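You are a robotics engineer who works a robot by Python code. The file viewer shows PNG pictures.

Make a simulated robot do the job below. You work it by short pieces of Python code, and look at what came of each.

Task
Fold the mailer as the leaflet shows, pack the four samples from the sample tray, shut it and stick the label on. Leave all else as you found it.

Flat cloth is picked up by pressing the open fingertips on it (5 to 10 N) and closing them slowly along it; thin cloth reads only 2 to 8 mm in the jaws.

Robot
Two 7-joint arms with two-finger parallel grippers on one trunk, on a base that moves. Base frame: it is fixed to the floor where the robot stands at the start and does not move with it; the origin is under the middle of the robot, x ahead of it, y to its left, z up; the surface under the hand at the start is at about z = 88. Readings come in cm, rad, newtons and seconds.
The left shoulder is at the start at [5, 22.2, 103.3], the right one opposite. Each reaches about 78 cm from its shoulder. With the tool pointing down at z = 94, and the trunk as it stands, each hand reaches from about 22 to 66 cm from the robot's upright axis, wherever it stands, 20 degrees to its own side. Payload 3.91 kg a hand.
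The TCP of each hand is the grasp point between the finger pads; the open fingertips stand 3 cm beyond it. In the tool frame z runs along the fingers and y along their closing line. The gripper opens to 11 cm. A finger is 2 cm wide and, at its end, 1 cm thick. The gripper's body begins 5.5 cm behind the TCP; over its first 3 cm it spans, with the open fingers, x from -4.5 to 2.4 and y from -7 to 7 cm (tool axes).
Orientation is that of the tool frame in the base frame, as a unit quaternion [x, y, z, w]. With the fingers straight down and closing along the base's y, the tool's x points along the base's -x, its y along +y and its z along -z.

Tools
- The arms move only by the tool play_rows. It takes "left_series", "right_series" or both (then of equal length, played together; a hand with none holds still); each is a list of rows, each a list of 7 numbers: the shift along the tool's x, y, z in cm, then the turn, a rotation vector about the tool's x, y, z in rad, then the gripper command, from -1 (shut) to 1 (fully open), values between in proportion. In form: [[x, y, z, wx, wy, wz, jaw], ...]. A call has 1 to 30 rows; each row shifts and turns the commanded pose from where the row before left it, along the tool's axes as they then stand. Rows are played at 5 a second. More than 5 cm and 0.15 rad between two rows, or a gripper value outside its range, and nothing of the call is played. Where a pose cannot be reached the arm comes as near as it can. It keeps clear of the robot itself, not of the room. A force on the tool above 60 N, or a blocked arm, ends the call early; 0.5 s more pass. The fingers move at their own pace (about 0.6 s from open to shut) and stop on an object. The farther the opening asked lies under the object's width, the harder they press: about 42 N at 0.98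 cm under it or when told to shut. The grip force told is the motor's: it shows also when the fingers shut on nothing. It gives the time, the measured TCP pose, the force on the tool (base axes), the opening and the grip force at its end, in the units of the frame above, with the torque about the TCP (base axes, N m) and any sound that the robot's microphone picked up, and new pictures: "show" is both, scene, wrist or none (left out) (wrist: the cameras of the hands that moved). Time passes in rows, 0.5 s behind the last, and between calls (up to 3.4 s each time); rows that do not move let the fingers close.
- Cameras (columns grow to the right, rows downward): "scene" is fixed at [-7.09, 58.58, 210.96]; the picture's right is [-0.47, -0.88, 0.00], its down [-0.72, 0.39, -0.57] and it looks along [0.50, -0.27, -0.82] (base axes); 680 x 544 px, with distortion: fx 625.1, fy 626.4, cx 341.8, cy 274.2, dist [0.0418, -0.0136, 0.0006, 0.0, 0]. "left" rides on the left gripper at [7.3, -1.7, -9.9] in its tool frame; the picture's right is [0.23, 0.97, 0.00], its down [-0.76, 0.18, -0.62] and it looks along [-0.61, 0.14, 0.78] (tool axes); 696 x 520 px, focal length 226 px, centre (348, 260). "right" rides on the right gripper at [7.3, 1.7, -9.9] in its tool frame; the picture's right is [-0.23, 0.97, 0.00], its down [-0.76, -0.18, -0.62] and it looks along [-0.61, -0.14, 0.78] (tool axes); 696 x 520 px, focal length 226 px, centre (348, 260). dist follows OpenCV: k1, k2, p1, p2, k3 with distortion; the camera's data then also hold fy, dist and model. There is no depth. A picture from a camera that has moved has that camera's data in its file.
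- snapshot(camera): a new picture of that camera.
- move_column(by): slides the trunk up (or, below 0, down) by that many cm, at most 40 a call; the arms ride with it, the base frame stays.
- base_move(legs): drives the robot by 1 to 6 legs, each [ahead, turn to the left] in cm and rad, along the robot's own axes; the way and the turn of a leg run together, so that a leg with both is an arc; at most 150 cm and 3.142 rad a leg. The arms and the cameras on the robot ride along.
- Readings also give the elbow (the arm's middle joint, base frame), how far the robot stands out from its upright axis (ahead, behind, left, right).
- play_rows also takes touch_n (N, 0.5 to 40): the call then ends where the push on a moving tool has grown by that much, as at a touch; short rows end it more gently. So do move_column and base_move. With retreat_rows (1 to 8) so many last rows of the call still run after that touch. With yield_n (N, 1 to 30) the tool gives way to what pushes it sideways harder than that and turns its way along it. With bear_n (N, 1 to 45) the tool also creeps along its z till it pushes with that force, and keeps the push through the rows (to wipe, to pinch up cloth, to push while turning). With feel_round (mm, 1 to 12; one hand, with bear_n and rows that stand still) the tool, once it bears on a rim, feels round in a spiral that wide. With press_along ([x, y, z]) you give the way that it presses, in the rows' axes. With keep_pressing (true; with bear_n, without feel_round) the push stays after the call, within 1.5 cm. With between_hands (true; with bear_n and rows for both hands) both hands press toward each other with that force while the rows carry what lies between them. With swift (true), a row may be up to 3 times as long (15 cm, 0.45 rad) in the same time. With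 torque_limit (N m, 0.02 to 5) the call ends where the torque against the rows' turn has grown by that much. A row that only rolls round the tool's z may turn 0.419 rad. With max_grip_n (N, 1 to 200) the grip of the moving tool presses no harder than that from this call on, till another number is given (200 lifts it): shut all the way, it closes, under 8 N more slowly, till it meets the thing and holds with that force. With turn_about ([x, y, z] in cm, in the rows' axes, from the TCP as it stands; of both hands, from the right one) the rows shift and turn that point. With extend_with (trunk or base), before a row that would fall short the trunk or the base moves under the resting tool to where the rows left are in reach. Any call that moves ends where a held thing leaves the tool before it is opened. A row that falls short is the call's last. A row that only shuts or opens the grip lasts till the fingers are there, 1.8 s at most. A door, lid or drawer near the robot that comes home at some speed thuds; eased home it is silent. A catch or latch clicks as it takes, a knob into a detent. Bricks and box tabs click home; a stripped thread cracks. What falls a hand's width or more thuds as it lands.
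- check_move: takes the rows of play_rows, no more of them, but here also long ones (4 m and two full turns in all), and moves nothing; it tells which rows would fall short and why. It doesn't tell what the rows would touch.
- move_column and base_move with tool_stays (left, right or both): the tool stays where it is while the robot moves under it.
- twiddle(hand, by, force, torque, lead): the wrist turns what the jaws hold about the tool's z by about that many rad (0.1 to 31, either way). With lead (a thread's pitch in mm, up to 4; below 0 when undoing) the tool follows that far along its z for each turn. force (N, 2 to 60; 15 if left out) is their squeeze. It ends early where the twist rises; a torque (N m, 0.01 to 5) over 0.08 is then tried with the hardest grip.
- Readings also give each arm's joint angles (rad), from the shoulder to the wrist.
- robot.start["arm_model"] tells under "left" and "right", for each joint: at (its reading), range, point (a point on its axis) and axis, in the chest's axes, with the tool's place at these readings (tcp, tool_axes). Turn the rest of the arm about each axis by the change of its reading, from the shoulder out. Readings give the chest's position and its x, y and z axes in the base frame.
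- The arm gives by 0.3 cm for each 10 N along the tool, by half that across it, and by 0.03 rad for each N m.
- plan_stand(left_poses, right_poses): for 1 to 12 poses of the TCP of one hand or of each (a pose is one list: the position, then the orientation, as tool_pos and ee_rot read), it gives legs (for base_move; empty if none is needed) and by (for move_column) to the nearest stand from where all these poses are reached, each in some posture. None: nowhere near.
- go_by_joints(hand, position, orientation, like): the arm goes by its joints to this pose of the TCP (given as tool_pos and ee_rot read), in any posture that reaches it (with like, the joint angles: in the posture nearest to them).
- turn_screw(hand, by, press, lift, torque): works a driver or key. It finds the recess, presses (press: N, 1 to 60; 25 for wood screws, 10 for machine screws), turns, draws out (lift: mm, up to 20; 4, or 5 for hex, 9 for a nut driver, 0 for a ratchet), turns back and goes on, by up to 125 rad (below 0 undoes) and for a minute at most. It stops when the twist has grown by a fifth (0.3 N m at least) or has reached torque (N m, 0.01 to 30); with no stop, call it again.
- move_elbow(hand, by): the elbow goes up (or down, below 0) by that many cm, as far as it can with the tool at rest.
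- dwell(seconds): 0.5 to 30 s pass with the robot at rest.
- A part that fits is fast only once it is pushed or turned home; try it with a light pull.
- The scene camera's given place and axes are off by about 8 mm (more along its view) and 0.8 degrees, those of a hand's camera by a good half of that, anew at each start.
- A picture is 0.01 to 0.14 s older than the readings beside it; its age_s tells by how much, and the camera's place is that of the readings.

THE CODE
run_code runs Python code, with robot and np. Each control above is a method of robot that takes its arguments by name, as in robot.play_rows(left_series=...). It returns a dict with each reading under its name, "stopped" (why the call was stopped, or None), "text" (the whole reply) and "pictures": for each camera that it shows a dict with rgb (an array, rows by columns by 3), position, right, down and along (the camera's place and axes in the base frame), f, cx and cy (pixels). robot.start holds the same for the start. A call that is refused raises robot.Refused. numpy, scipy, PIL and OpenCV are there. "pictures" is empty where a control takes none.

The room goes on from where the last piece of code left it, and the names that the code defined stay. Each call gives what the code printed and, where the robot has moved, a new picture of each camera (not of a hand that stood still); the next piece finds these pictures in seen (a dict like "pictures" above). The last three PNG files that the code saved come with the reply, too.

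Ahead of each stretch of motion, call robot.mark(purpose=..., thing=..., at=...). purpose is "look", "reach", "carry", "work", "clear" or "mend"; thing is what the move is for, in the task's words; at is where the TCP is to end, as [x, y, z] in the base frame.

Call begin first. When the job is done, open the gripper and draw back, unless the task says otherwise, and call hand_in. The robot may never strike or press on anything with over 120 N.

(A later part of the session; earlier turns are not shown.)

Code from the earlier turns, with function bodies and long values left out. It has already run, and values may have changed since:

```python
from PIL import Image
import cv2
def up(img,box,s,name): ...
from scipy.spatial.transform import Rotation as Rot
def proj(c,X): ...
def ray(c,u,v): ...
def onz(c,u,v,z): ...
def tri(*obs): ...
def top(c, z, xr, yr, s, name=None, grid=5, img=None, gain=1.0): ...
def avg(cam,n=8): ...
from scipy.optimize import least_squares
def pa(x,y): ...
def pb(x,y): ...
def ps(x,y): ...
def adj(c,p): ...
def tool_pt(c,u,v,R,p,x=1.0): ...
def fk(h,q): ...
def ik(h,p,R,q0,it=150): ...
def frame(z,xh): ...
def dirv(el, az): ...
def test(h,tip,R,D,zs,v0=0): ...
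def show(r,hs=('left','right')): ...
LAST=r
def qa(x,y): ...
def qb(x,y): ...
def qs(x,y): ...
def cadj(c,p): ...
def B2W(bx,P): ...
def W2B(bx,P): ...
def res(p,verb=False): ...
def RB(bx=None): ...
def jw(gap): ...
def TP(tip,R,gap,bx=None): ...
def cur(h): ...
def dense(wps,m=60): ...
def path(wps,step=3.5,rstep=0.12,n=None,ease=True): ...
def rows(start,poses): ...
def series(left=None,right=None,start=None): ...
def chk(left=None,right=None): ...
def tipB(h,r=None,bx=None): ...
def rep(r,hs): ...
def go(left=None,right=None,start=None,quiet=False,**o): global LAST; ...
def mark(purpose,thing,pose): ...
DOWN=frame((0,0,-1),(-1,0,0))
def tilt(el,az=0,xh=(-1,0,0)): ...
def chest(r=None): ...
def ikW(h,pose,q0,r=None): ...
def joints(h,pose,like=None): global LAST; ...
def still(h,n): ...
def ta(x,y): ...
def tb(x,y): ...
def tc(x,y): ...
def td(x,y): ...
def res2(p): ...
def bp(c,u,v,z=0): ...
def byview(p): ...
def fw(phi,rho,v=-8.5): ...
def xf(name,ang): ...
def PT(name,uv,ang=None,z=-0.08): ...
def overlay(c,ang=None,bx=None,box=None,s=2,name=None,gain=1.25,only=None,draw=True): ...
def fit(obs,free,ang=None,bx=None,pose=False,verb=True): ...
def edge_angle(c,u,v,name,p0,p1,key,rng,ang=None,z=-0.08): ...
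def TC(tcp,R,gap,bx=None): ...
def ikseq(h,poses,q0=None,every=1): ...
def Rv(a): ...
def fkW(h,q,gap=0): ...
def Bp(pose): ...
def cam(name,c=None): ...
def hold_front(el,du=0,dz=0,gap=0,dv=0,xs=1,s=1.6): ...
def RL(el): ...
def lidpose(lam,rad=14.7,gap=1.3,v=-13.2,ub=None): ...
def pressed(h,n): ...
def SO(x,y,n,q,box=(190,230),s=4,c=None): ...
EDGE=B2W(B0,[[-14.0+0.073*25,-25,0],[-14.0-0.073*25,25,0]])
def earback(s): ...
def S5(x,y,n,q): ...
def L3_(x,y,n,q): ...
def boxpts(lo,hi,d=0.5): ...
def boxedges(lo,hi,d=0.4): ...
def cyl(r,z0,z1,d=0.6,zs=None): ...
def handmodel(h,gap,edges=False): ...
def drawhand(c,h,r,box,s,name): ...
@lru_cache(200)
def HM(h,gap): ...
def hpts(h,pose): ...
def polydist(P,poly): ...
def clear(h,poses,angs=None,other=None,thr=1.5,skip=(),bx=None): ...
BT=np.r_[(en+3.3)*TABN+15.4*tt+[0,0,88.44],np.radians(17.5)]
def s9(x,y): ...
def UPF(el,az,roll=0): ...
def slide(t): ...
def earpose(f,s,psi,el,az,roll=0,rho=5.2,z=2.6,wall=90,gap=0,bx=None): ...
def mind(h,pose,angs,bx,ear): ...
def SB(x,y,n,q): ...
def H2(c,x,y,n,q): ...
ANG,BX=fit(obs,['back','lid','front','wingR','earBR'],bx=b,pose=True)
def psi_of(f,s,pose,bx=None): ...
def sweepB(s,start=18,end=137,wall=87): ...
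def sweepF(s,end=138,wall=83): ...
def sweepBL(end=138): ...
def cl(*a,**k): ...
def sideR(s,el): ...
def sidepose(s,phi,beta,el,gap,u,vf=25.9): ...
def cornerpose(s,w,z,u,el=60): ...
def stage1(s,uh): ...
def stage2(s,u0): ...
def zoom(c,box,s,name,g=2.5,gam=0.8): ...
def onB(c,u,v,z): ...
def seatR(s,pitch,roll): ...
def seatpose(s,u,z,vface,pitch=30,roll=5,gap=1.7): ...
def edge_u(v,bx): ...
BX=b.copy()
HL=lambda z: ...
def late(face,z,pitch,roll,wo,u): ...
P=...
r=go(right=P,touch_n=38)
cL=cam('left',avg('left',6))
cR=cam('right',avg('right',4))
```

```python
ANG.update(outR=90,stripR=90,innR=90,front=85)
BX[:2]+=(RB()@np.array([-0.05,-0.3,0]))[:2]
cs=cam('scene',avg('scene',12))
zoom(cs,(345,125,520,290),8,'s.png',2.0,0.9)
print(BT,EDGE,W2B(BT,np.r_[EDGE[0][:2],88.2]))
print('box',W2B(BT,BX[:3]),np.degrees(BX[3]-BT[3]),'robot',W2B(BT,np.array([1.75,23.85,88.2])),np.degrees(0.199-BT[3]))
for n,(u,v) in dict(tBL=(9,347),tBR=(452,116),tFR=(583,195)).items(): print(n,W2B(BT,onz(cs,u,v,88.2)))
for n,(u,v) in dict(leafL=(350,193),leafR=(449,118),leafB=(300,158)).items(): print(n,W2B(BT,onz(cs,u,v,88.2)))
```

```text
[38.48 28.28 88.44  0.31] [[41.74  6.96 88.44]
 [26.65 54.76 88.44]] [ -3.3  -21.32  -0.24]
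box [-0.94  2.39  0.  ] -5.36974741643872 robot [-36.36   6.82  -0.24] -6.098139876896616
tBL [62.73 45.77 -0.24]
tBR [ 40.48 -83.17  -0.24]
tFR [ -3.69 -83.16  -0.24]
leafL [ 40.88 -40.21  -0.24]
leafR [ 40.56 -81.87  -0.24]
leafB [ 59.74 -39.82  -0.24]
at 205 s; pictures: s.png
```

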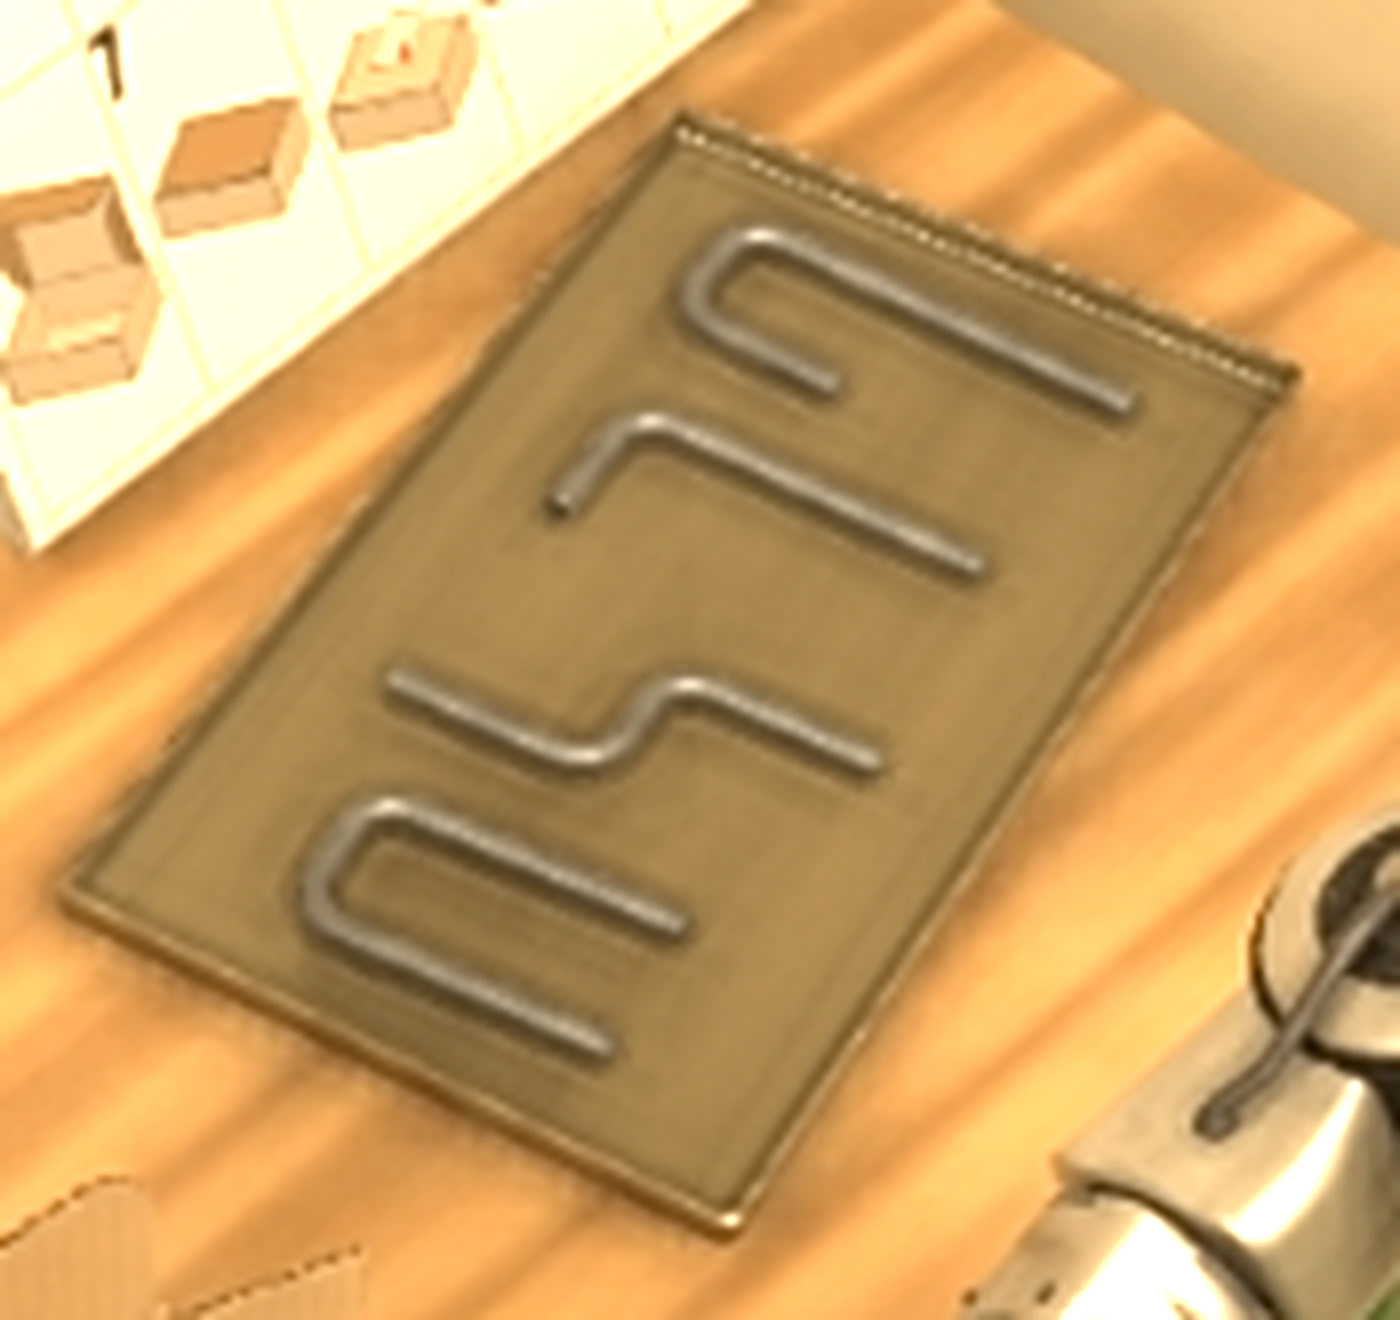

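```python
px=lambda L:[(345+u/8-0.5+1/16,125+v/8-0.5+1/16) for u,v in L]
RODPX=dict(U=px([(612,1053),(350,938),(318,905),(318,872),(358,820),(402,812),(688,928)]),
 S=px([(389,679),(555,755),(600,757),(625,738),(655,700),(695,688),(882,766)]),
 L=px([(556,511),(622,442),(645,424),(675,428),(985,571)]),
 J=px([(840,389),(725,337),(697,308),(703,278),(737,244),(775,240),(1133,411)]))
RODS={k:np.array([W2B(BT,onz(cs,u,v,88.9)) for u,v in L]) for k,L in RODPX.items()}
for k,P_ in RODS.items(): print(k,np.round(P_[:,:2],1).tolist(),'len',np.linalg.norm(np.diff(P_,axis=0),axis=1).round(1))
TRAY=np.array([W2B(BT,onz(cs,u,v,89.4)) for u,v in px([(65,885),(682,122),(1298,375),(732,1222)])]); print(TRAY.round(1))
def topB(c,bx,z,ur,vr,s,name=None,gain=1.5,grid=5,lines=()):
    us=np.arange(ur[1],ur[0],-1/s); vs=np.arange(vr[1],vr[0],-1/s); V,U=np.meshgrid(vs,us)
    uv=proj(c,B2W(bx,np.stack([U,V,np.full_like(U,z)],-1).reshape(-1,3))).reshape(*U.shape,2).astype(np.float32)
    im=cv2.remap(c['rgb'],uv[...,0],uv[...,1],cv2.INTER_CUBIC); im=np.clip(im.astype(float)*gain,0,255).astype(np.uint8).copy()
    pt=lambda u,v:(int(round((vr[1]-v)*s)),int(round((ur[1]-u)*s)))
    if grid:
        for u in range(int(np.ceil(ur[0]/grid))*grid,int(ur[1])+1,grid):
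            cv2.putText(im,str(u),(2,pt(u,0)[1]+4),0,0.45,(0,0,255),1)
            for v in range(int(np.ceil(vr[0]/grid))*grid,int(vr[1])+1,grid): cv2.drawMarker(im,pt(u,v),(0,255,255),cv2.MARKER_CROSS,6,1)
        for v in range(int(np.ceil(vr[0]/grid))*grid,int(vr[1])+1,grid): cv2.putText(im,str(v),(pt(0,v)[0]-8,12),0,0.45,(0,0,255),1)
    for L in lines:
        for a,b in zip(L[:-1],L[1:]): cv2.line(im,pt(*a[:2]),pt(*b[:2]),(255,0,0),1)
    if name: Image.fromarray(im).save(name)
    return im
topB(cs,BT,0.46,(-8,65),(-90,70),9,'t.png',lines=list(RODS.values()),grid=10)
```

```text
U [[13.6, -37.0], [22.3, -34.7], [23.9, -34.9], [24.8, -35.9], [25.3, -38.4], [24.5, -39.6], [15.0, -42.4]] len [9.  1.6 1.3 2.5 1.5 9.9]
S [[28.5, -43.5], [22.6, -44.9], [21.5, -45.8], [21.4, -47.0], [21.8, -48.9], [21.2, -50.2], [14.8, -51.9]] len [6.1 1.4 1.2 1.9 1.4 6.6]
L [[29.4, -52.9], [29.9, -56.9], [29.9, -58.1], [29.0, -58.6], [17.6, -60.9]] len [ 4.   1.2  1.  11.6]
J [[26.2, -64.0], [30.5, -63.1], [32.1, -63.5], [32.9, -64.8], [33.1, -66.9], [32.2, -68.0], [18.5, -70.1]] len [ 4.4  1.6  1.5  2.1  1.4 13.9]
[[ 29.9 -29.6   1. ]
 [ 38.  -69.8   1. ]
 [ 15.3 -74.9   1. ]
 [  6.8 -34.4   1. ]]
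at 205 s; pictures: t.png
```

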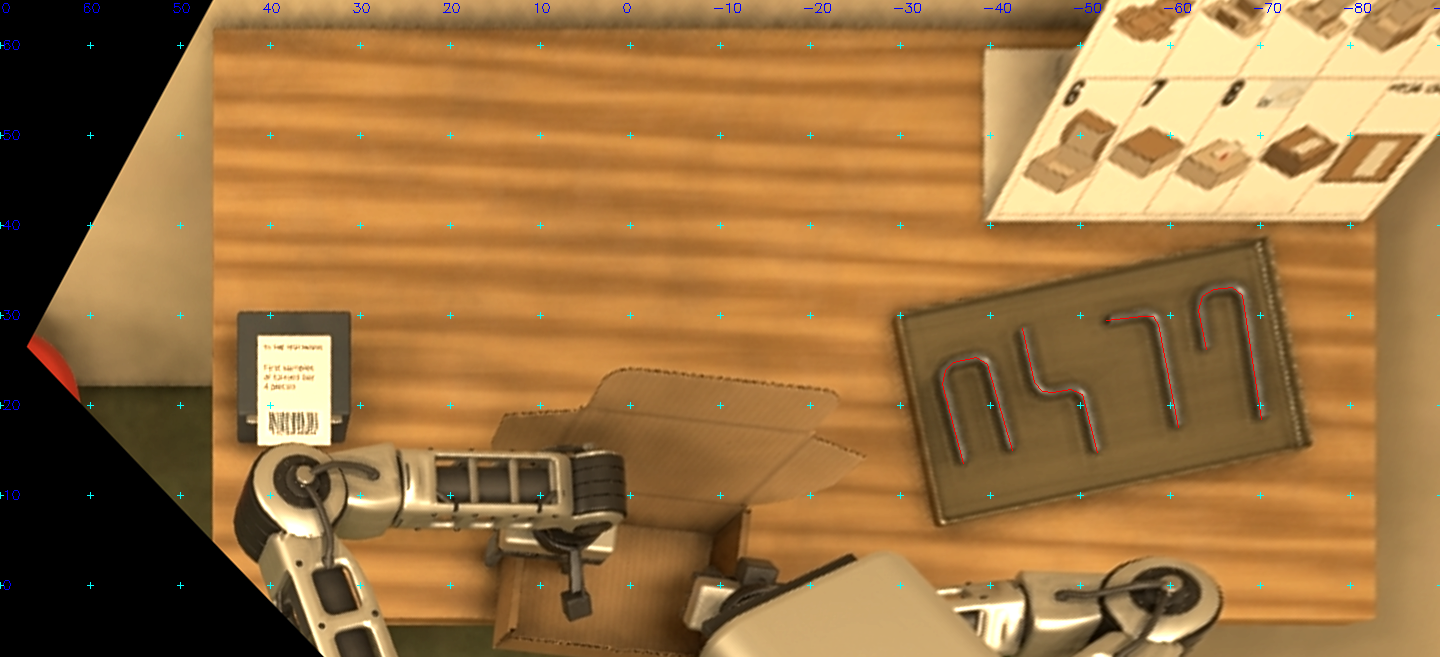

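```python
tl=tipB('left'); print(tl,tipB('right'))
WL=[pressed('left',28),TP((2.4,9.4,0.8),sideR(1,91),7.4),TP((2.1,11.0,1.5),DOWN,6.5),TP((2.0,11.53,1.6),DOWN,4.0),TP((2.0,11.53,1.6),DOWN,1.8)]
WR=[cur('right'),seatpose(-1,2.3,3.2,10.5,pitch=30,roll=3,gap=2.6),seatpose(-1,1.2,7.0,10.0,pitch=20,roll=0,gap=3.2),seatpose(-1,-0.5,11,11.5,pitch=12,roll=0,gap=3.2),seatpose(-1,-3,15,22.5,pitch=5,roll=0,gap=3.2)]
PR=path(WR,step=2.8,rstep=0.11); n=len(PR)
PL=[WL[1],TP((2.25,10.2,1.2),sideR(1,90.5),7.2),WL[2],TP((2.0,11.53,1.6),DOWN,5.8),WL[3],TP((2.0,11.53,1.6),DOWN,2.6),WL[4]]; PL+=[TP((2.0,11.53,1.6),DOWN,0.3)]*(n-len(PL))
print(n); o=cl('right',PR,other=PL); print({k:v for k,v in o.items() if v[1]>0 or k[0]!='finger'})
r=chk(left=PL,right=PR)
if 'every row' in r['text']:
    mark('reach',"mailer's left wall",PL[-1])
    r=go(left=PL,right=PR,start={'left':pressed('left',28)},max_grip_n=16)
```

```text
[ 2.57  9.02 -0.19] [  2.57 -11.98   1.33]
10
{('knuckle', 'outR'): (1.1, 0), ('knuckle', 'stripR'): (1.1, 0), ('knuckle', 'innR'): (1.1, 0), ('body', 'earFR'): (1.0, 0), ('body', 'outR'): (0.9, 0), ('body', 'stripR'): (0.8, 0), ('body', 'innR'): (0.8, 0)}
10 rows: every row is in reach
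t 208.5 stopped: None
  left tipB [ 2.12 11.66  2.02] z [-0.    0.04 -1.  ] x [-1. -0.  0.] F_B [-0.29  0.06  0.5 ] gap 1.85 g 0.2 q [ 1.49  0.6  -1.76  1.96  1.42 -1.42  1.39]
  right tipB [ -3.2  -24.23  14.58] z [ 0.1  0.  -1. ] x [-1.   0.  -0.1] F_B [ 0.68 -0.15  0.3 ] gap 3.11 g 0.0 q [ 1.77  1.25 -1.61  2.34 -1.5   1.59 -2.05]
  extra {"left joints allow a turn about the tool's z of": [4.363, -1.571], "right joints allow a turn about the tool's z of": [5.061, -0.873], 'stops so far': '2, the hardest at 104 N'}
at 209 s; pictures: scene, right, left
```

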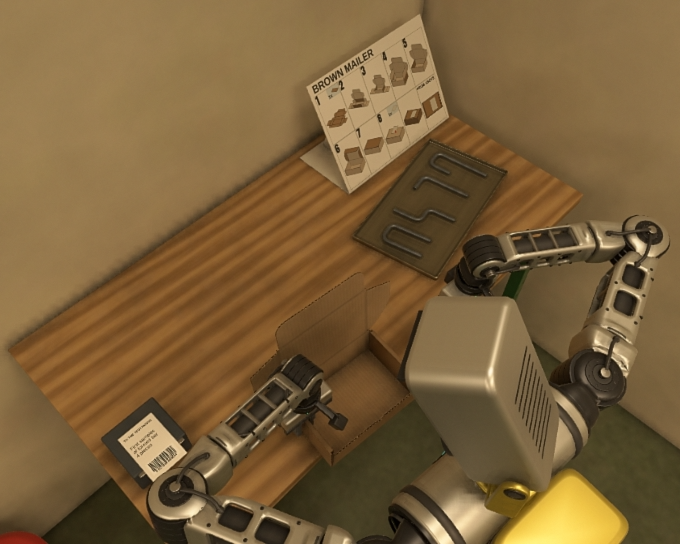

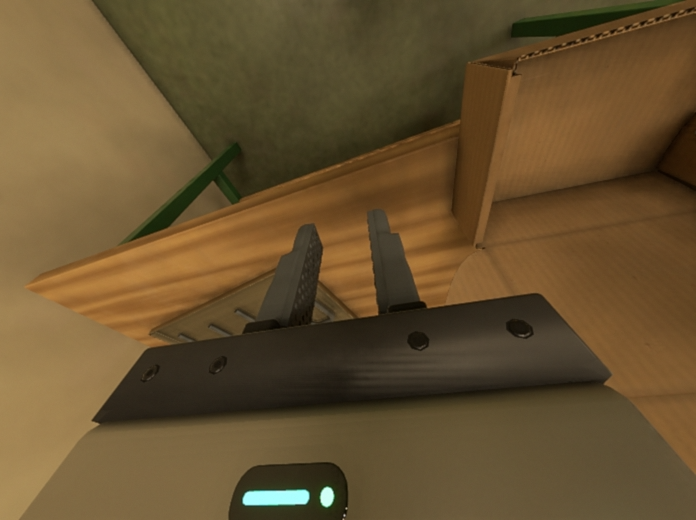

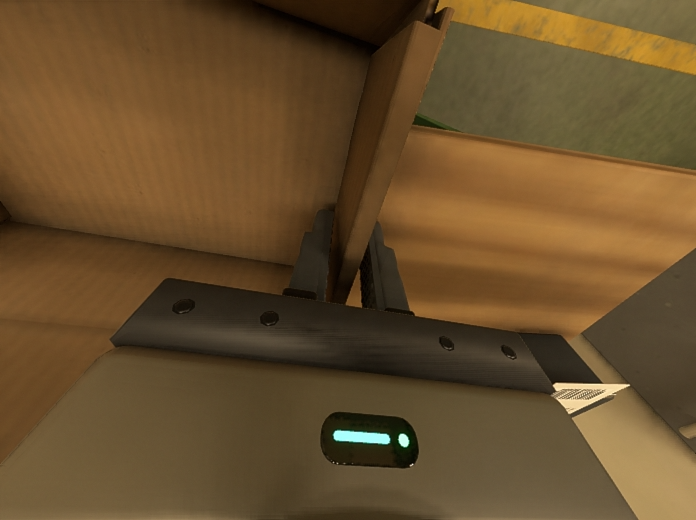

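```python
g=TP((2.1,11.53,1.9),DOWN,0.0)
r=go(left=[TP((2.1,11.55,1.9),DOWN,0.6),g],max_grip_n=16)
r=go(left=[g],start={'left':g})
if LAST['left_gripper_force']>8 and 0.7<LAST['left_finger_gap']<1.25:
    GB=(W2B(BX,cur('left')[0]),RB().T@cur('left')[1])   # the hand in the box frame
    P=path([g,TP((2.1,11.53,6.9),DOWN,0.0)],step=1.6)
    mark('carry','mailer',P[-1])
    r=go(left=P,start={'left':g})
    cR=cam('right'); b=BX.copy(); b[2]+=5
    overlay(cR,bx=b,name='r.png',gain=1.5,only=['base','outR','front','back','wingR','lid'])
```

```text
t 209.8 stopped: None
  left tipB [ 2.12 11.57  2.04] z [-0. -0. -1.] x [-1.  0.  0.] F_B [1.11 2.32 5.1 ] gap 0.9 g 25.8 q [ 1.48  0.63 -1.74  1.97  1.41 -1.39  1.37]
  extra {"left joints allow a turn about the tool's z of": [4.363, -1.571], 'stops so far': '2, the hardest at 104 N'}
t 210.1 stopped: None
  left tipB [ 2.12 11.57  2.04] z [-0. -0. -1.] x [-1.  0.  0.] F_B [0.7  0.87 4.3 ] gap 0.9 g 26.0 q [ 1.48  0.63 -1.74  1.97  1.41 -1.39  1.37]
  extra {'left_mean force': [1.36, 1.48, 4.89], 'right_mean force': [-0.13, 0.03, -0.38], "left joints allow a turn about the tool's z of": [4.363, -1.571], 'stops so far': '2, the hardest at 104 N'}
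t 211.6 stopped: None
  left tipB [ 1.99 11.63  6.68] z [-0. -0. -1.] x [-1.  0.  0.] F_B [-0.45  0.3  -1.2 ] gap 0.9 g 26.3 q [ 1.54  0.64 -1.68  2.    1.49 -1.46  1.37]
  extra {"left joints allow a turn about the tool's z of": [4.363, -1.571], 'stops so far': '2, the hardest at 104 N'}
at 212 s; pictures: scene, left, r.png
```

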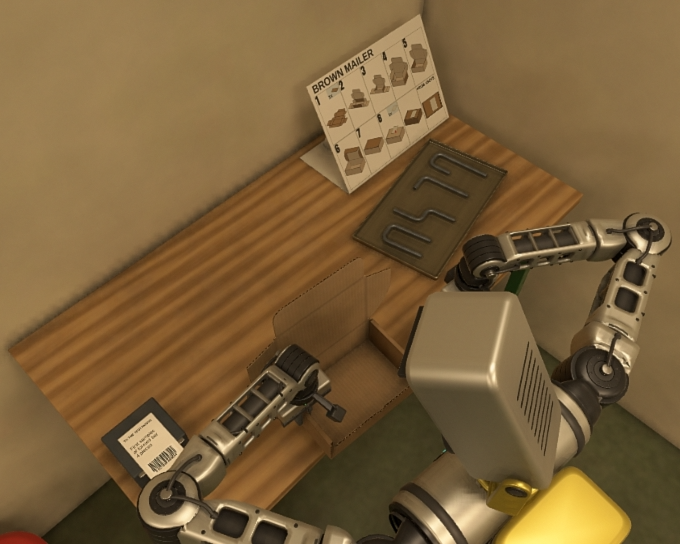

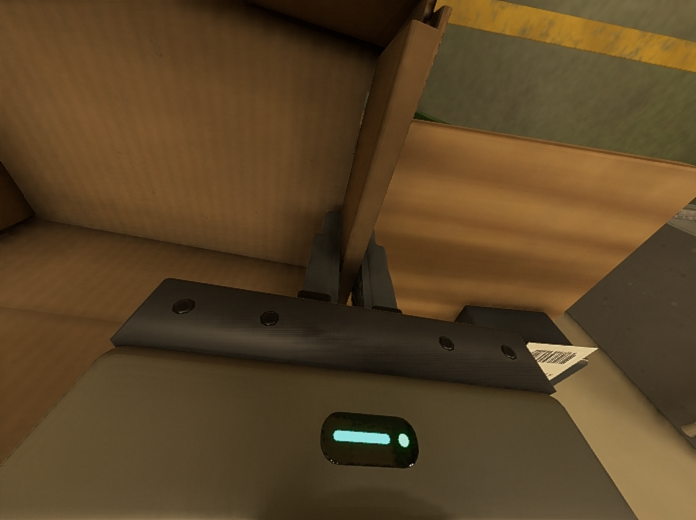

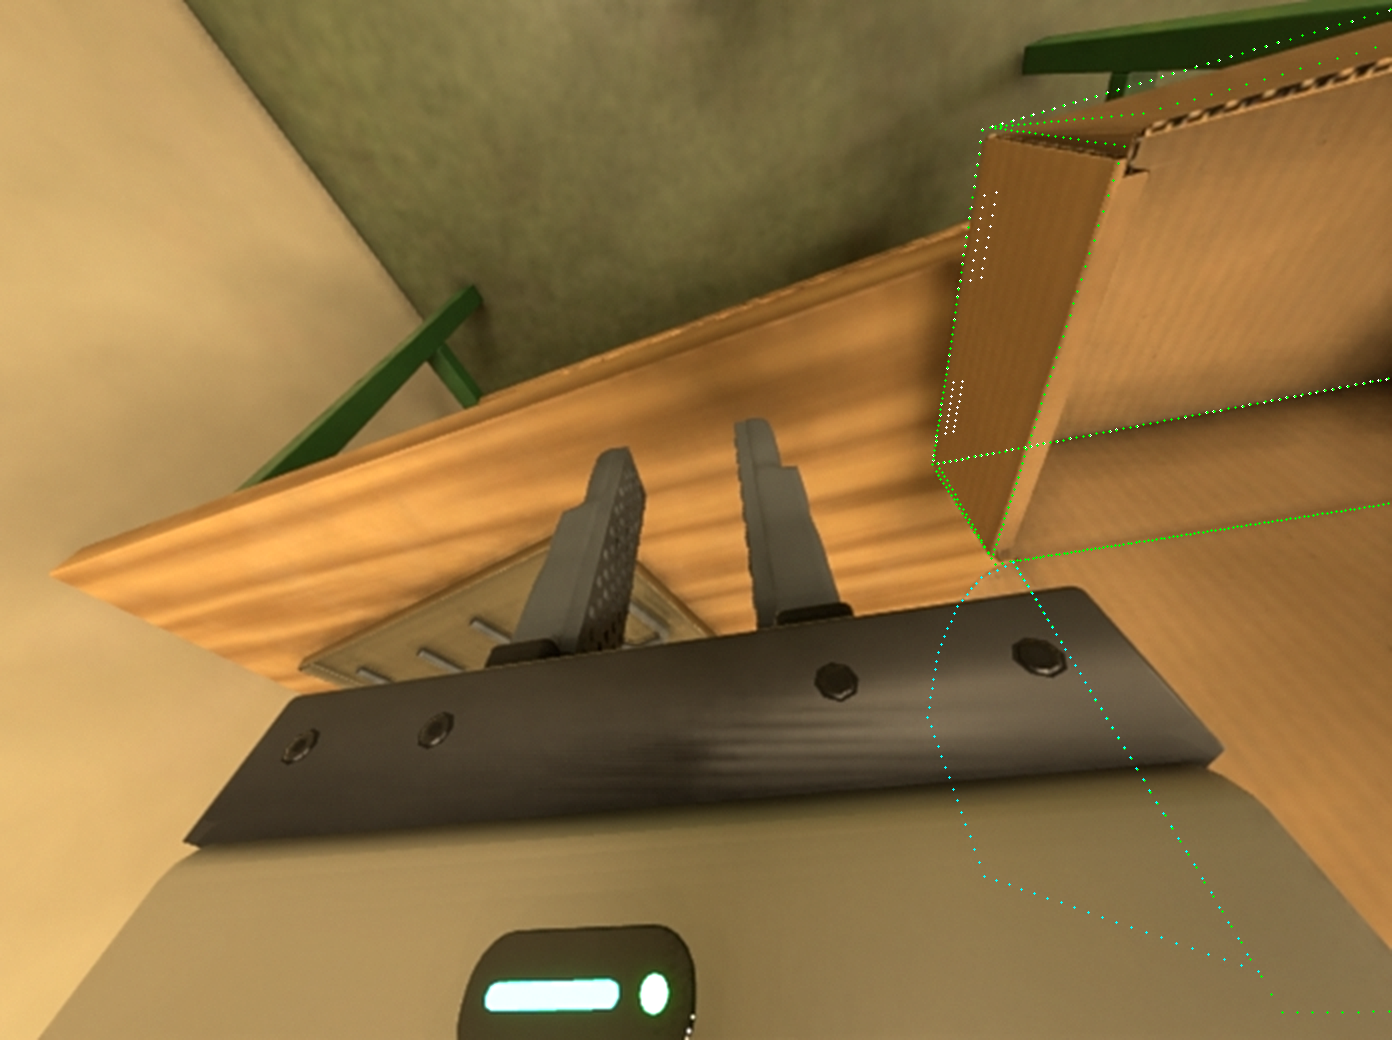

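```python
x0,y0,h0=LAST['robot x, y, heading']; print(x0,y0,h0,LAST['trunk travel left (down, up)'],LAST['stands out'])
tg=B2W(BT,np.array([-29,-21.5,0])); h1=BT[3]+np.radians(12)
def drive(legs,p):
    x,y,h=p
    for d,a in legs:
        ch=d if abs(a)<1e-9 else 2*d/a*np.sin(a/2); x+=ch*np.cos(h+a/2); y+=ch*np.sin(h+a/2); h+=a
    return np.array([x,y,h])
f=lambda p:(drive([(3,p[0]),(p[1],0),(3,p[2])],(x0,y0,h0))-[tg[0],tg[1],h1])*[1,1,30]
so=least_squares(f,[-1.2,25,1.5]).x; legs=[[3,float(so[0])],[float(so[1]),0],[3,float(so[2])]]; print(legs,tg,h1)
for k in (1,2,3): p=drive(legs[:k],(x0,y0,h0)); print(W2B(BT,np.r_[p[:2],88]),np.degrees(p[2]-BT[3]))
BN=np.r_[B2W(BT,np.array([18,-11.5,0])),h1]
robot.mark(purpose='carry',thing='mailer',at=[round(float(x),1) for x in B2W(BN,GB[0])])
r=robot.base_move(legs=legs); LAST=r; print(r['text'])
```

```text
1.74 23.83 0.199 [-44.8, 3.5] [42.4, 29.3, 44.5, 55.8]
[[3, -1.3358452353442056], [25.021151353897096, 0], [3, 1.6517173646825327]] [17.28 -0.95 88.44] 0.5148721293383272
[-34.39   4.86  -0.44] -82.6364339447798
[-31.18 -19.96  -0.44] -82.6364339447798
[-29.   -21.5   -0.44] 11.999999999999998
time_s: 220.8
left_tool_pos: [44.32, 27.36, 98.13]
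left_ee_rot: [-0.266, 0.964, -0.001, 0.0]
left_contact_force: [-0.3, 0.5, -0.7]
left_ft_torque: [0.11, 0.09, 0.0]
left_finger_gap: 0.9
left_gripper_force: 25.9
left_joint angles: [1.536, 0.642, -1.679, 1.997, 1.496, -1.463, 1.37]
left_elbow: [23.72, 47.02, 120.26]
right_tool_pos: [57.96, -6.21, 105.98]
right_ee_rot: [-0.269, 0.962, 0.014, 0.047]
right_contact_force: [0.3, -0.3, -0.1]
right_ft_torque: [0.01, -0.01, 0.04]
right_finger_gap: 3.11
right_gripper_force: 0.2
right_joint angles: [1.751, 1.246, -1.621, 2.347, -1.532, 1.571, -2.058]
right_elbow: [56.03, -36.21, 123.37]
trunk travel left (down, up): [-45.6, 2.6]
robot x, y, heading: [17.06, -1.06, 0.534]
stands out: [42.4, 29.3, 44.5, 55.8]
chest position: [17.11, -1.19, 121.39]
chest axes: [[0.8632, 0.5049, -0.0003], [-0.5049, 0.8632, 0.0002], [0.0003, 0.0, 1.0]]
stops so far: 2, the hardest at 104 N
at 221 s; pictures: scene, right, left
```

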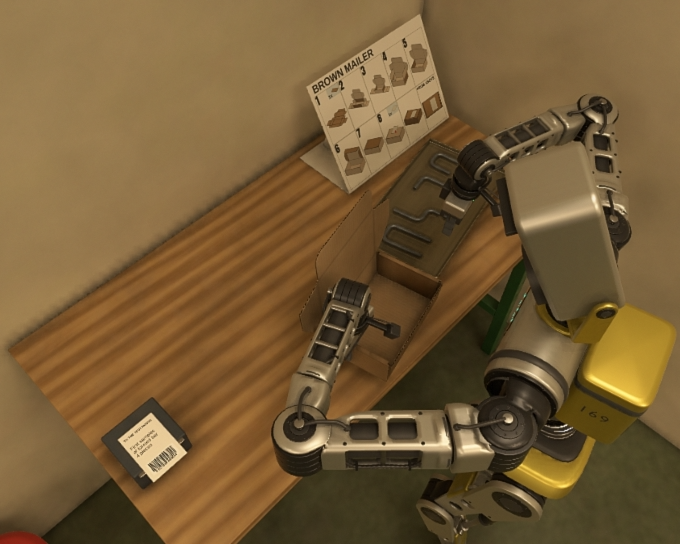

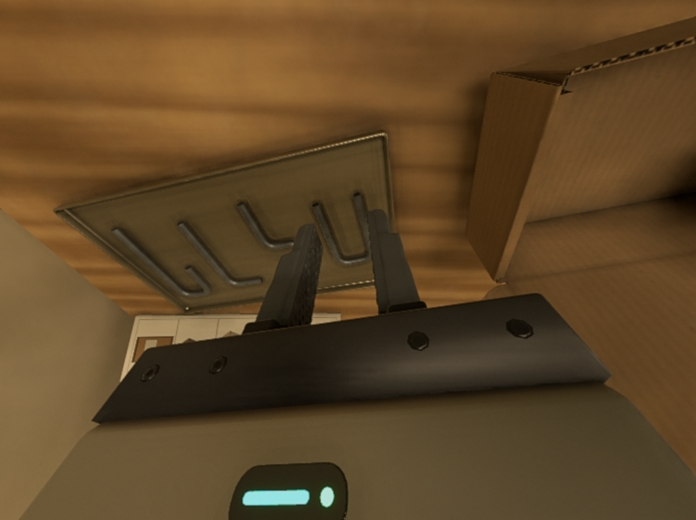

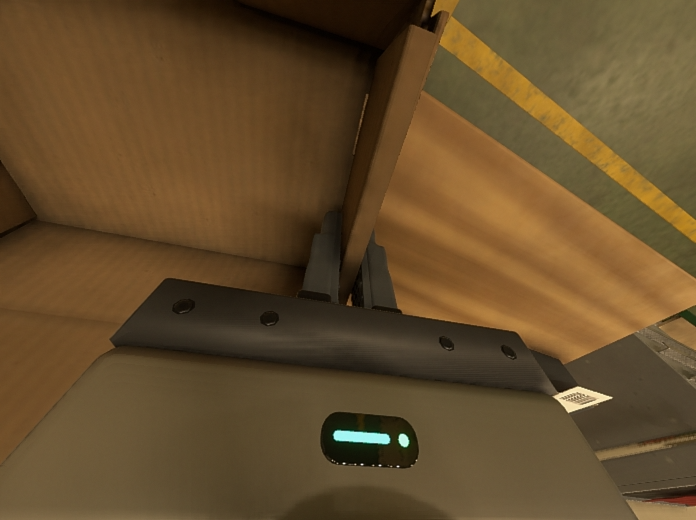

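```python
cR=cam('right',avg('right',8)); cs=cam('scene',avg('scene',8))
topB(cR,BT,0.46,(4,40),(-77,-27),26,'t.png',gain=2.2,lines=list(RODS.values())+[np.vstack([TRAY,TRAY[:1]])])
zoom(cR,(40,110,420,330),3,'r.png',2)
```

```text
at 221 s; pictures: t.png, r.png
```

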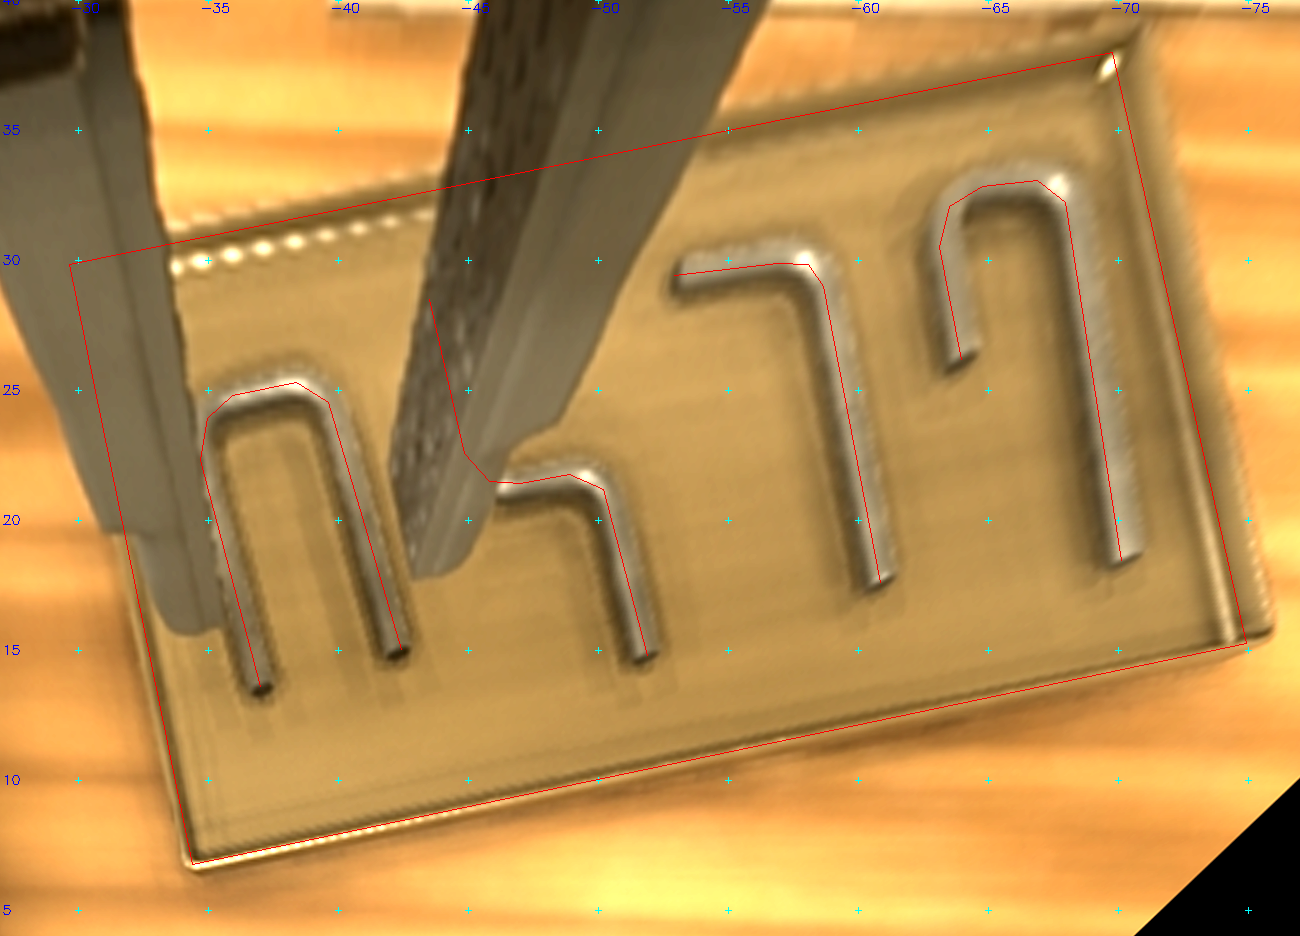

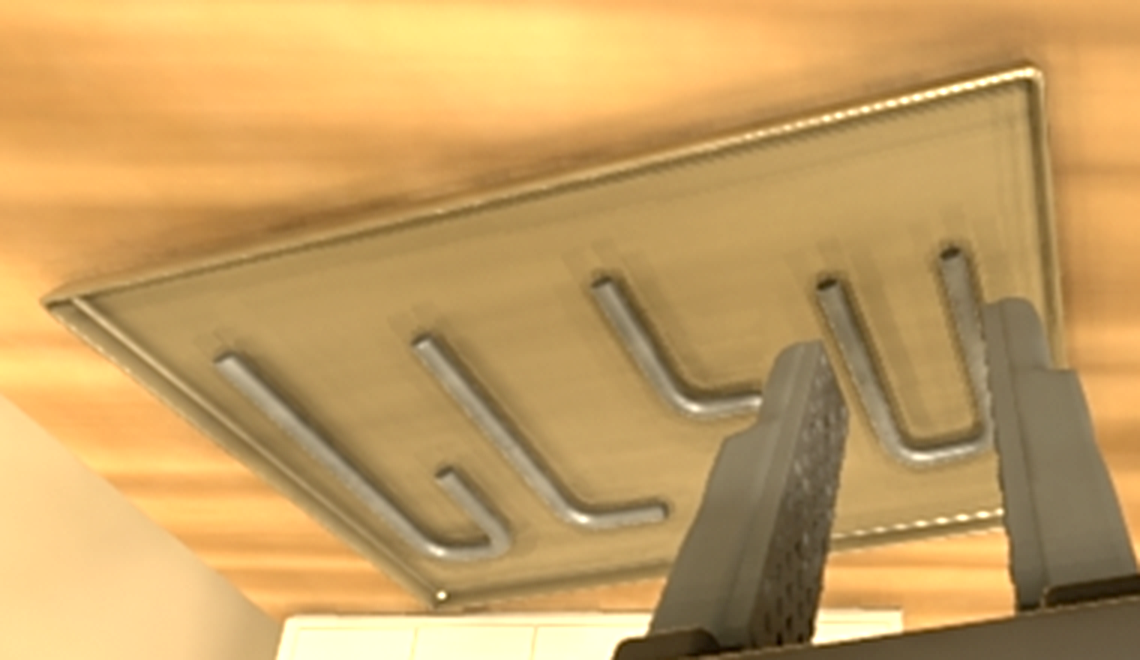

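```python
BN=np.r_[B2W(BT,np.array([18,-11,0])),0.534]
BXcarry=BX.copy(); BX=BN.copy()
print('chest in box',W2B(BX,chest()[0]))
def yawR(a): return Rot.from_rotvec([0,0,np.radians(a)]).as_matrix()@DOWN
def wingpose(s,wa,lid,gap,r=10.2,d=3.4,el=65,back=85,out=0,follow=1.0):
    "tip on the wing's mid plane, r along the lid, d from the crease; out: drawn back along the fingers"
    S='L' if s>0 else 'R'; a=dict(ANG,back=back,lid=lid,**{'wing'+S:wa})
    p=PT('wing'+S,(15.08+r,s*(10.77+d)),a,z=-0.13); er=PT('wing'+S,(16.08+r,s*(10.77+d)),a,z=-0.13)-p; ed=PT('wing'+S,(15.08+r,s*(11.77+d)),a,z=-0.13)-p
    e=np.radians(el); z=-er*np.sin(e)-ed*np.cos(e); x=ed*np.sin(e)-er*np.cos(e)
    return TP(p-out*z,frame(z,x),gap),a
for s,h in((1,'left'),(-1,'right')):
    seq=[wingpose(s,0,-1,3,out=6)]+[wingpose(s,w,-1,0) for w in(0,25,50,75,95)]+[wingpose(s,95,l,0,el=65+0.3*l,back=88) for l in(10,25,42)]
    P=path([cur(h)]+[p for p,a in seq],step=3,rstep=0.12); q=np.array(LAST[h+'_joint angles'])
    for p in path([cur(h),seq[0][0]],step=3,rstep=0.12): q=ikW(h,p,q)[0]
    ikseq(h,[p for p,a in seq],q)
    clear(h,[p for p,a in seq],[a for p,a in seq],other=[wingpose(-s,a['wing'+('L' if s>0 else 'R')],a['lid'],0,back=a['back'])[0] for p,a in seq])
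```

```text
chest in box [-48.43   0.3   32.95]
0 [ 1.67  0.4  -1.37  0.69  1.9  -1.75 -1.16] err 0.0 0.00 mg 0.26 elbowB [-15.  32.  36.] wristB [12. 26. 43.] d 56.4
1 [ 1.56  0.42 -1.34  0.84  1.85 -1.63 -1.09] err 0.0 0.00 mg 0.37 elbowB [-15.  33.  33.] wristB [12. 23. 37.] d 55.1
2 [ 1.54  0.6  -1.35  1.25  1.74 -1.45 -0.46] err 0.0 0.00 mg 0.56 elbowB [-18.  38.  33.] wristB [ 6. 22. 38.] d 49.8
3 [ 1.59  0.65 -1.42  1.49  1.58 -1.37  0.16] err 0.0 0.00 mg 0.64 elbowB [-18.  39.  34.] wristB [ 2. 19. 38.] d 45.7
4 [ 1.67  0.59 -1.53  1.59  1.44 -1.4   0.76] err 0.0 0.00 mg 0.60 elbowB [-18.  37.  36.] wristB [-1. 14. 38.] d 43.9
5 [ 1.75  0.47 -1.64  1.56  1.42 -1.47  1.18] err 0.0 0.00 mg 0.54 elbowB [-16.  34.  38.] wristB [-1. 10. 38.] d 44.5
6 [ 1.72  0.58 -1.65  1.87  1.17 -1.44  1.43] err 0.0 0.00 mg 0.57 elbowB [-17.  37.  37.] wristB [-8. 10. 36.] d 37.9
7 [ 1.61  0.63 -1.64  2.1   0.86 -1.49  1.62] err 0.0 0.00 mg 0.41 elbowB [-18.  38.  34.] wristB [-13.  10.  32.] d 32.5
8 [ 1.27  0.66 -1.53  2.26  0.38 -1.64  1.65] err 0.0 0.00 mg 0.25 elbowB [-20.  39.  26.] wristB [-19.  10.  26.] d 28.5
left clearance (cm,row): {'finger-wingL': (-0.1, 1), 'body-tuck': (0.4, 8)}
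0 [ 1.59  0.36 -1.08  0.67 -1.5   1.84 -3.  ] err 0.0 1.31 mg 0.00 elbowB [-15. -31.  34.] wristB [ 12. -26.  43.] d 56.6
1 [ 1.46  0.38 -1.08  0.82 -1.51  1.74 -3.  ] err 0.0 1.24 mg 0.00 elbowB [-15. -32.  31.] wristB [ 12. -23.  37.] d 55.3
2 [ 1.45  0.57 -1.18  1.24 -1.52  1.54 -3.  ] err 0.0 0.61 mg 0.00 elbowB [-18. -37.  30.] wristB [  6. -22.  38.] d 50.0
3 [ 1.62  0.66 -1.48  1.48 -1.52  1.34 -3.  ] err 0.0 0.00 mg 0.00 elbowB [-19. -39.  34.] wristB [  2. -19.  38.] d 45.9
4 [ 1.76  0.59 -1.65  1.58 -1.62  1.33 -2.39] err 0.0 0.00 mg 0.61 elbowB [-18. -37.  38.] wristB [ -1. -14.  38.] d 44.0
5 [ 1.82  0.47 -1.74  1.55 -1.66  1.4  -1.97] err 0.0 0.00 mg 0.61 elbowB [-17. -34.  39.] wristB [ -1. -10.  38.] d 44.6
6 [ 1.82  0.57 -1.77  1.87 -1.91  1.34 -1.7 ] err 0.0 0.00 mg 0.64 elbowB [-18. -37.  39.] wristB [ -8. -10.  36.] d 37.9
7 [ 1.78  0.62 -1.83  2.1  -2.21  1.36 -1.44] err 0.0 0.00 mg 0.41 elbowB [-19. -38.  38.] wristB [-13. -10.  32.] d 32.5
8 [ 1.71  0.6  -1.98  2.27 -2.61  1.46 -1.17] err 0.0 0.00 mg 0.25 elbowB [-18. -37.  36.] wristB [-19. -10.  26.] d 28.4
right clearance (cm,row): {'finger-wingR': (-0.1, 1), 'body-tuck': (0.4, 8)}
at 221 s; pictures: none, as the robot has not moved
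```

```python
FLIP=np.diag([-1.,-1,1])
def flip(p): return (p[0],p[1]@FLIP,p[2])
def wingp(s,*a,**k):
    p,an=wingpose(s,*a,**k); return (flip(p) if s<0 else p),an
def tuckpose(s,ta,lid,gap,d=4.0,w=8.4,gam=18,back=88,out=0,camtip=False):
    a=dict(ANG,back=back,lid=lid,tuck=ta,wingL=90,wingR=90)
    p=PT('tuck',(30+d,s*w),a,z=-0.13); et=PT('tuck',(31+d,s*w),a,z=-0.13)-p; g=np.radians(gam)
    z=np.array([0,-s,0])*np.cos(g)+et*np.sin(g)
    return TP(p-out*z,frame(z,et if camtip else -et),gap),a
def qs(h,poses,q):
    for p in poses: q=ikW(h,p,q)[0]
    return q
seq=[wingp(-1,0,-1,3,out=6)]+[wingp(-1,w,-1,0) for w in(0,25,50,75,95)]+[wingp(-1,95,l,0,el=65+0.22*l,back=88) for l in(10,25,40,52)]
q=qs('right',path([cur('right'),TP((0,-20,25),yawR(-60),3),seq[0][0]],step=3),np.array(LAST['right_joint angles']))
qw=ikseq('right',[p for p,a in seq],q)
clear('right',[p for p,a in seq],[a for p,a in seq],other=[wingp(1,a['wingR'],a['lid'],0,back=a['back'])[0] for p,a in seq])
for camtip in (False,True):
    print('camtip',camtip)
    sq=[tuckpose(-1,0,42,3,out=5,camtip=camtip)]+[tuckpose(-1,t,l,0,camtip=camtip) for t,l in((0,42),(25,44),(50,47),(75,52),(98,60),(100,68),(98,76))]
    q=qs('right',path([seq[-1][0],sq[0][0]],step=3),qw)
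    ikseq('right',[p for p,a in sq],q); clear('right',[p for p,a in sq],[a for p,a in sq])
```

```text
0 [ 1.76  0.39 -1.64  0.66 -1.01  1.68 -1.22] err 0.0 0.00 mg 0.33 elbowB [-16. -32.  38.] wristB [ 12. -26.  43.] d 56.7
1 [ 1.66  0.42 -1.6   0.82 -1.08  1.55 -1.15] err 0.0 0.00 mg 0.45 elbowB [-16. -33.  35.] wristB [ 12. -23.  37.] d 55.3
2 [ 1.65  0.61 -1.54  1.24 -1.26  1.36 -0.5 ] err 0.0 0.00 mg 0.64 elbowB [-18. -37.  35.] wristB [  6. -22.  38.] d 50.0
3 [ 1.67  0.66 -1.55  1.48 -1.48  1.3   0.14] err 0.0 0.00 mg 0.71 elbowB [-19. -39.  36.] wristB [  2. -19.  38.] d 45.9
4 [ 1.74  0.59 -1.63  1.58 -1.63  1.34  0.75] err 0.0 0.00 mg 0.67 elbowB [-18. -37.  37.] wristB [ -1. -14.  38.] d 44.0
5 [ 1.81  0.47 -1.73  1.55 -1.66  1.41  1.17] err 0.0 0.00 mg 0.60 elbowB [-17. -34.  39.] wristB [ -1. -10.  38.] d 44.6
6 [ 1.8   0.58 -1.75  1.88 -1.94  1.36  1.45] err 0.0 0.00 mg 0.63 elbowB [-18. -37.  38.] wristB [ -8. -10.  36.] d 37.7
7 [ 1.73  0.63 -1.8   2.12 -2.28  1.4   1.7 ] err 0.0 0.00 mg 0.39 elbowB [-19. -38.  37.] wristB [-14. -10.  32.] d 32.0
8 [ 1.64  0.61 -1.92  2.27 -2.66  1.51  1.93] err 0.0 0.00 mg 0.20 elbowB [-18. -38.  34.] wristB [-19. -10.  26.] d 28.4
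9 [ 1.71  0.49 -2.21  2.3  -2.86  1.59  2.22] err 0.9 0.05 mg 0.00 elbowB [-17. -35.  35.] wristB [-22. -10.  21.] d 27.6
right clearance (cm,row): {'finger-wingR': (-0.1, 1)}
camtip False
0 [ 0.91  0.81 -1.08  1.26 -0.15  1.45  0.67] err 0.0 0.00 mg 0.55 elbowB [-26. -42.  20.] wristB [  1. -34.  15.] d 49.7
1 [ 0.9   0.78 -1.07  1.4  -0.17  1.3   0.69] err 0.0 0.00 mg 0.71 elbowB [-26. -42.  20.] wristB [  0. -29.  17.] d 47.4
2 [ 0.94  0.79 -1.11  1.39 -0.28  1.36  0.27] err 0.0 0.00 mg 0.65 elbowB [-25. -42.  21.] wristB [  1. -29.  17.] d 47.5
3 [ 0.98  0.82 -1.17  1.43 -0.38  1.34 -0.18] err 0.0 0.00 mg 0.67 elbowB [-25. -43.  22.] wristB [  0. -29.  18.] d 46.9
4 [ 0.97  0.86 -1.16  1.51 -0.53  1.24 -0.62] err 0.0 0.00 mg 0.77 elbowB [-26. -43.  22.] wristB [ -1. -29.  18.] d 45.4
5 [ 0.87  0.91 -1.09  1.61 -0.7   1.08 -1.07] err 0.0 0.00 mg 0.90 elbowB [-28. -44.  21.] wristB [ -4. -29.  18.] d 43.4
6 [ 0.77  0.91 -1.04  1.65 -0.76  1.02 -1.24] err 0.0 0.00 mg 0.87 elbowB [-29. -45.  20.] wristB [ -5. -29.  16.] d 42.8
7 [ 0.68  0.9  -0.98  1.65 -0.82  1.   -1.36] err 0.0 0.00 mg 0.86 elbowB [-30. -44.  18.] wristB [ -6. -29.  14.] d 42.7
right clearance (cm,row): {'finger-tuck': (-0.1, 1), 'finger-stripR': (-0.1, 7), 'finger-innR': (-0.1, 7), 'finger-wingR': (0.0, 5), 'finger-earFR': (0.0, 7), 'finger-outR': (0.0, 7), 'finger-front': (0.2, 7)}
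camtip True
0 [ 0.63  0.59 -0.45  1.26 -0.6   1.57 -2.18] err 0.0 0.00 mg 0.43 elbowB [-27. -38.  14.] wristB [  1. -34.  15.] d 49.6
1 [ 0.59  0.52 -0.44  1.4  -0.68  1.45 -2.11] err 0.0 0.00 mg 0.56 elbowB [-27. -36.  12.] wristB [  0. -29.  17.] d 47.4
2 [ 0.59  0.46 -0.35  1.39 -0.85  1.6  -2.49] err 0.0 0.00 mg 0.41 elbowB [-27. -35.  11.] wristB [  1. -29.  17.] d 47.5
3 [ 0.56  0.4  -0.25  1.43 -1.05  1.71 -2.9 ] err 0.0 0.00 mg 0.10 elbowB [-27. -33.  11.] wristB [  0. -29.  18.] d 46.8
4 [ 0.49  0.27 -0.06  1.51 -1.36  1.84 -3.  ] err 0.0 0.34 mg 0.00 elbowB [-28. -30.   9.] wristB [ -1. -29.  18.] d 45.4
5 [ 0.4   0.29 -0.05  1.61 -1.49  1.75 -3.  ] err 0.0 0.88 mg 0.00 elbowB [-31. -30.   7.] wristB [ -4. -29.  18.] d 43.4
6 [ 0.34  0.31 -0.07  1.65 -1.51  1.67 -3.  ] err 0.0 1.08 mg 0.00 elbowB [-32. -31.   7.] wristB [ -5. -29.  16.] d 42.8
7 [ 0.29  0.33 -0.08  1.65 -1.53  1.62 -3.  ] err 0.0 1.23 mg 0.00 elbowB [-34. -31.   6.] wristB [ -6. -29.  14.] d 42.7
right clearance (cm,row): {'finger-tuck': (-0.1, 1), 'finger-stripR': (-0.1, 7), 'finger-innR': (-0.1, 7), 'finger-wingR': (0.0, 5), 'finger-earFR': (0.0, 7), 'finger-outR': (0.0, 7), 'finger-front': (0.2, 7)}
at 221 s; pictures: none, as the robot has not moved
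```

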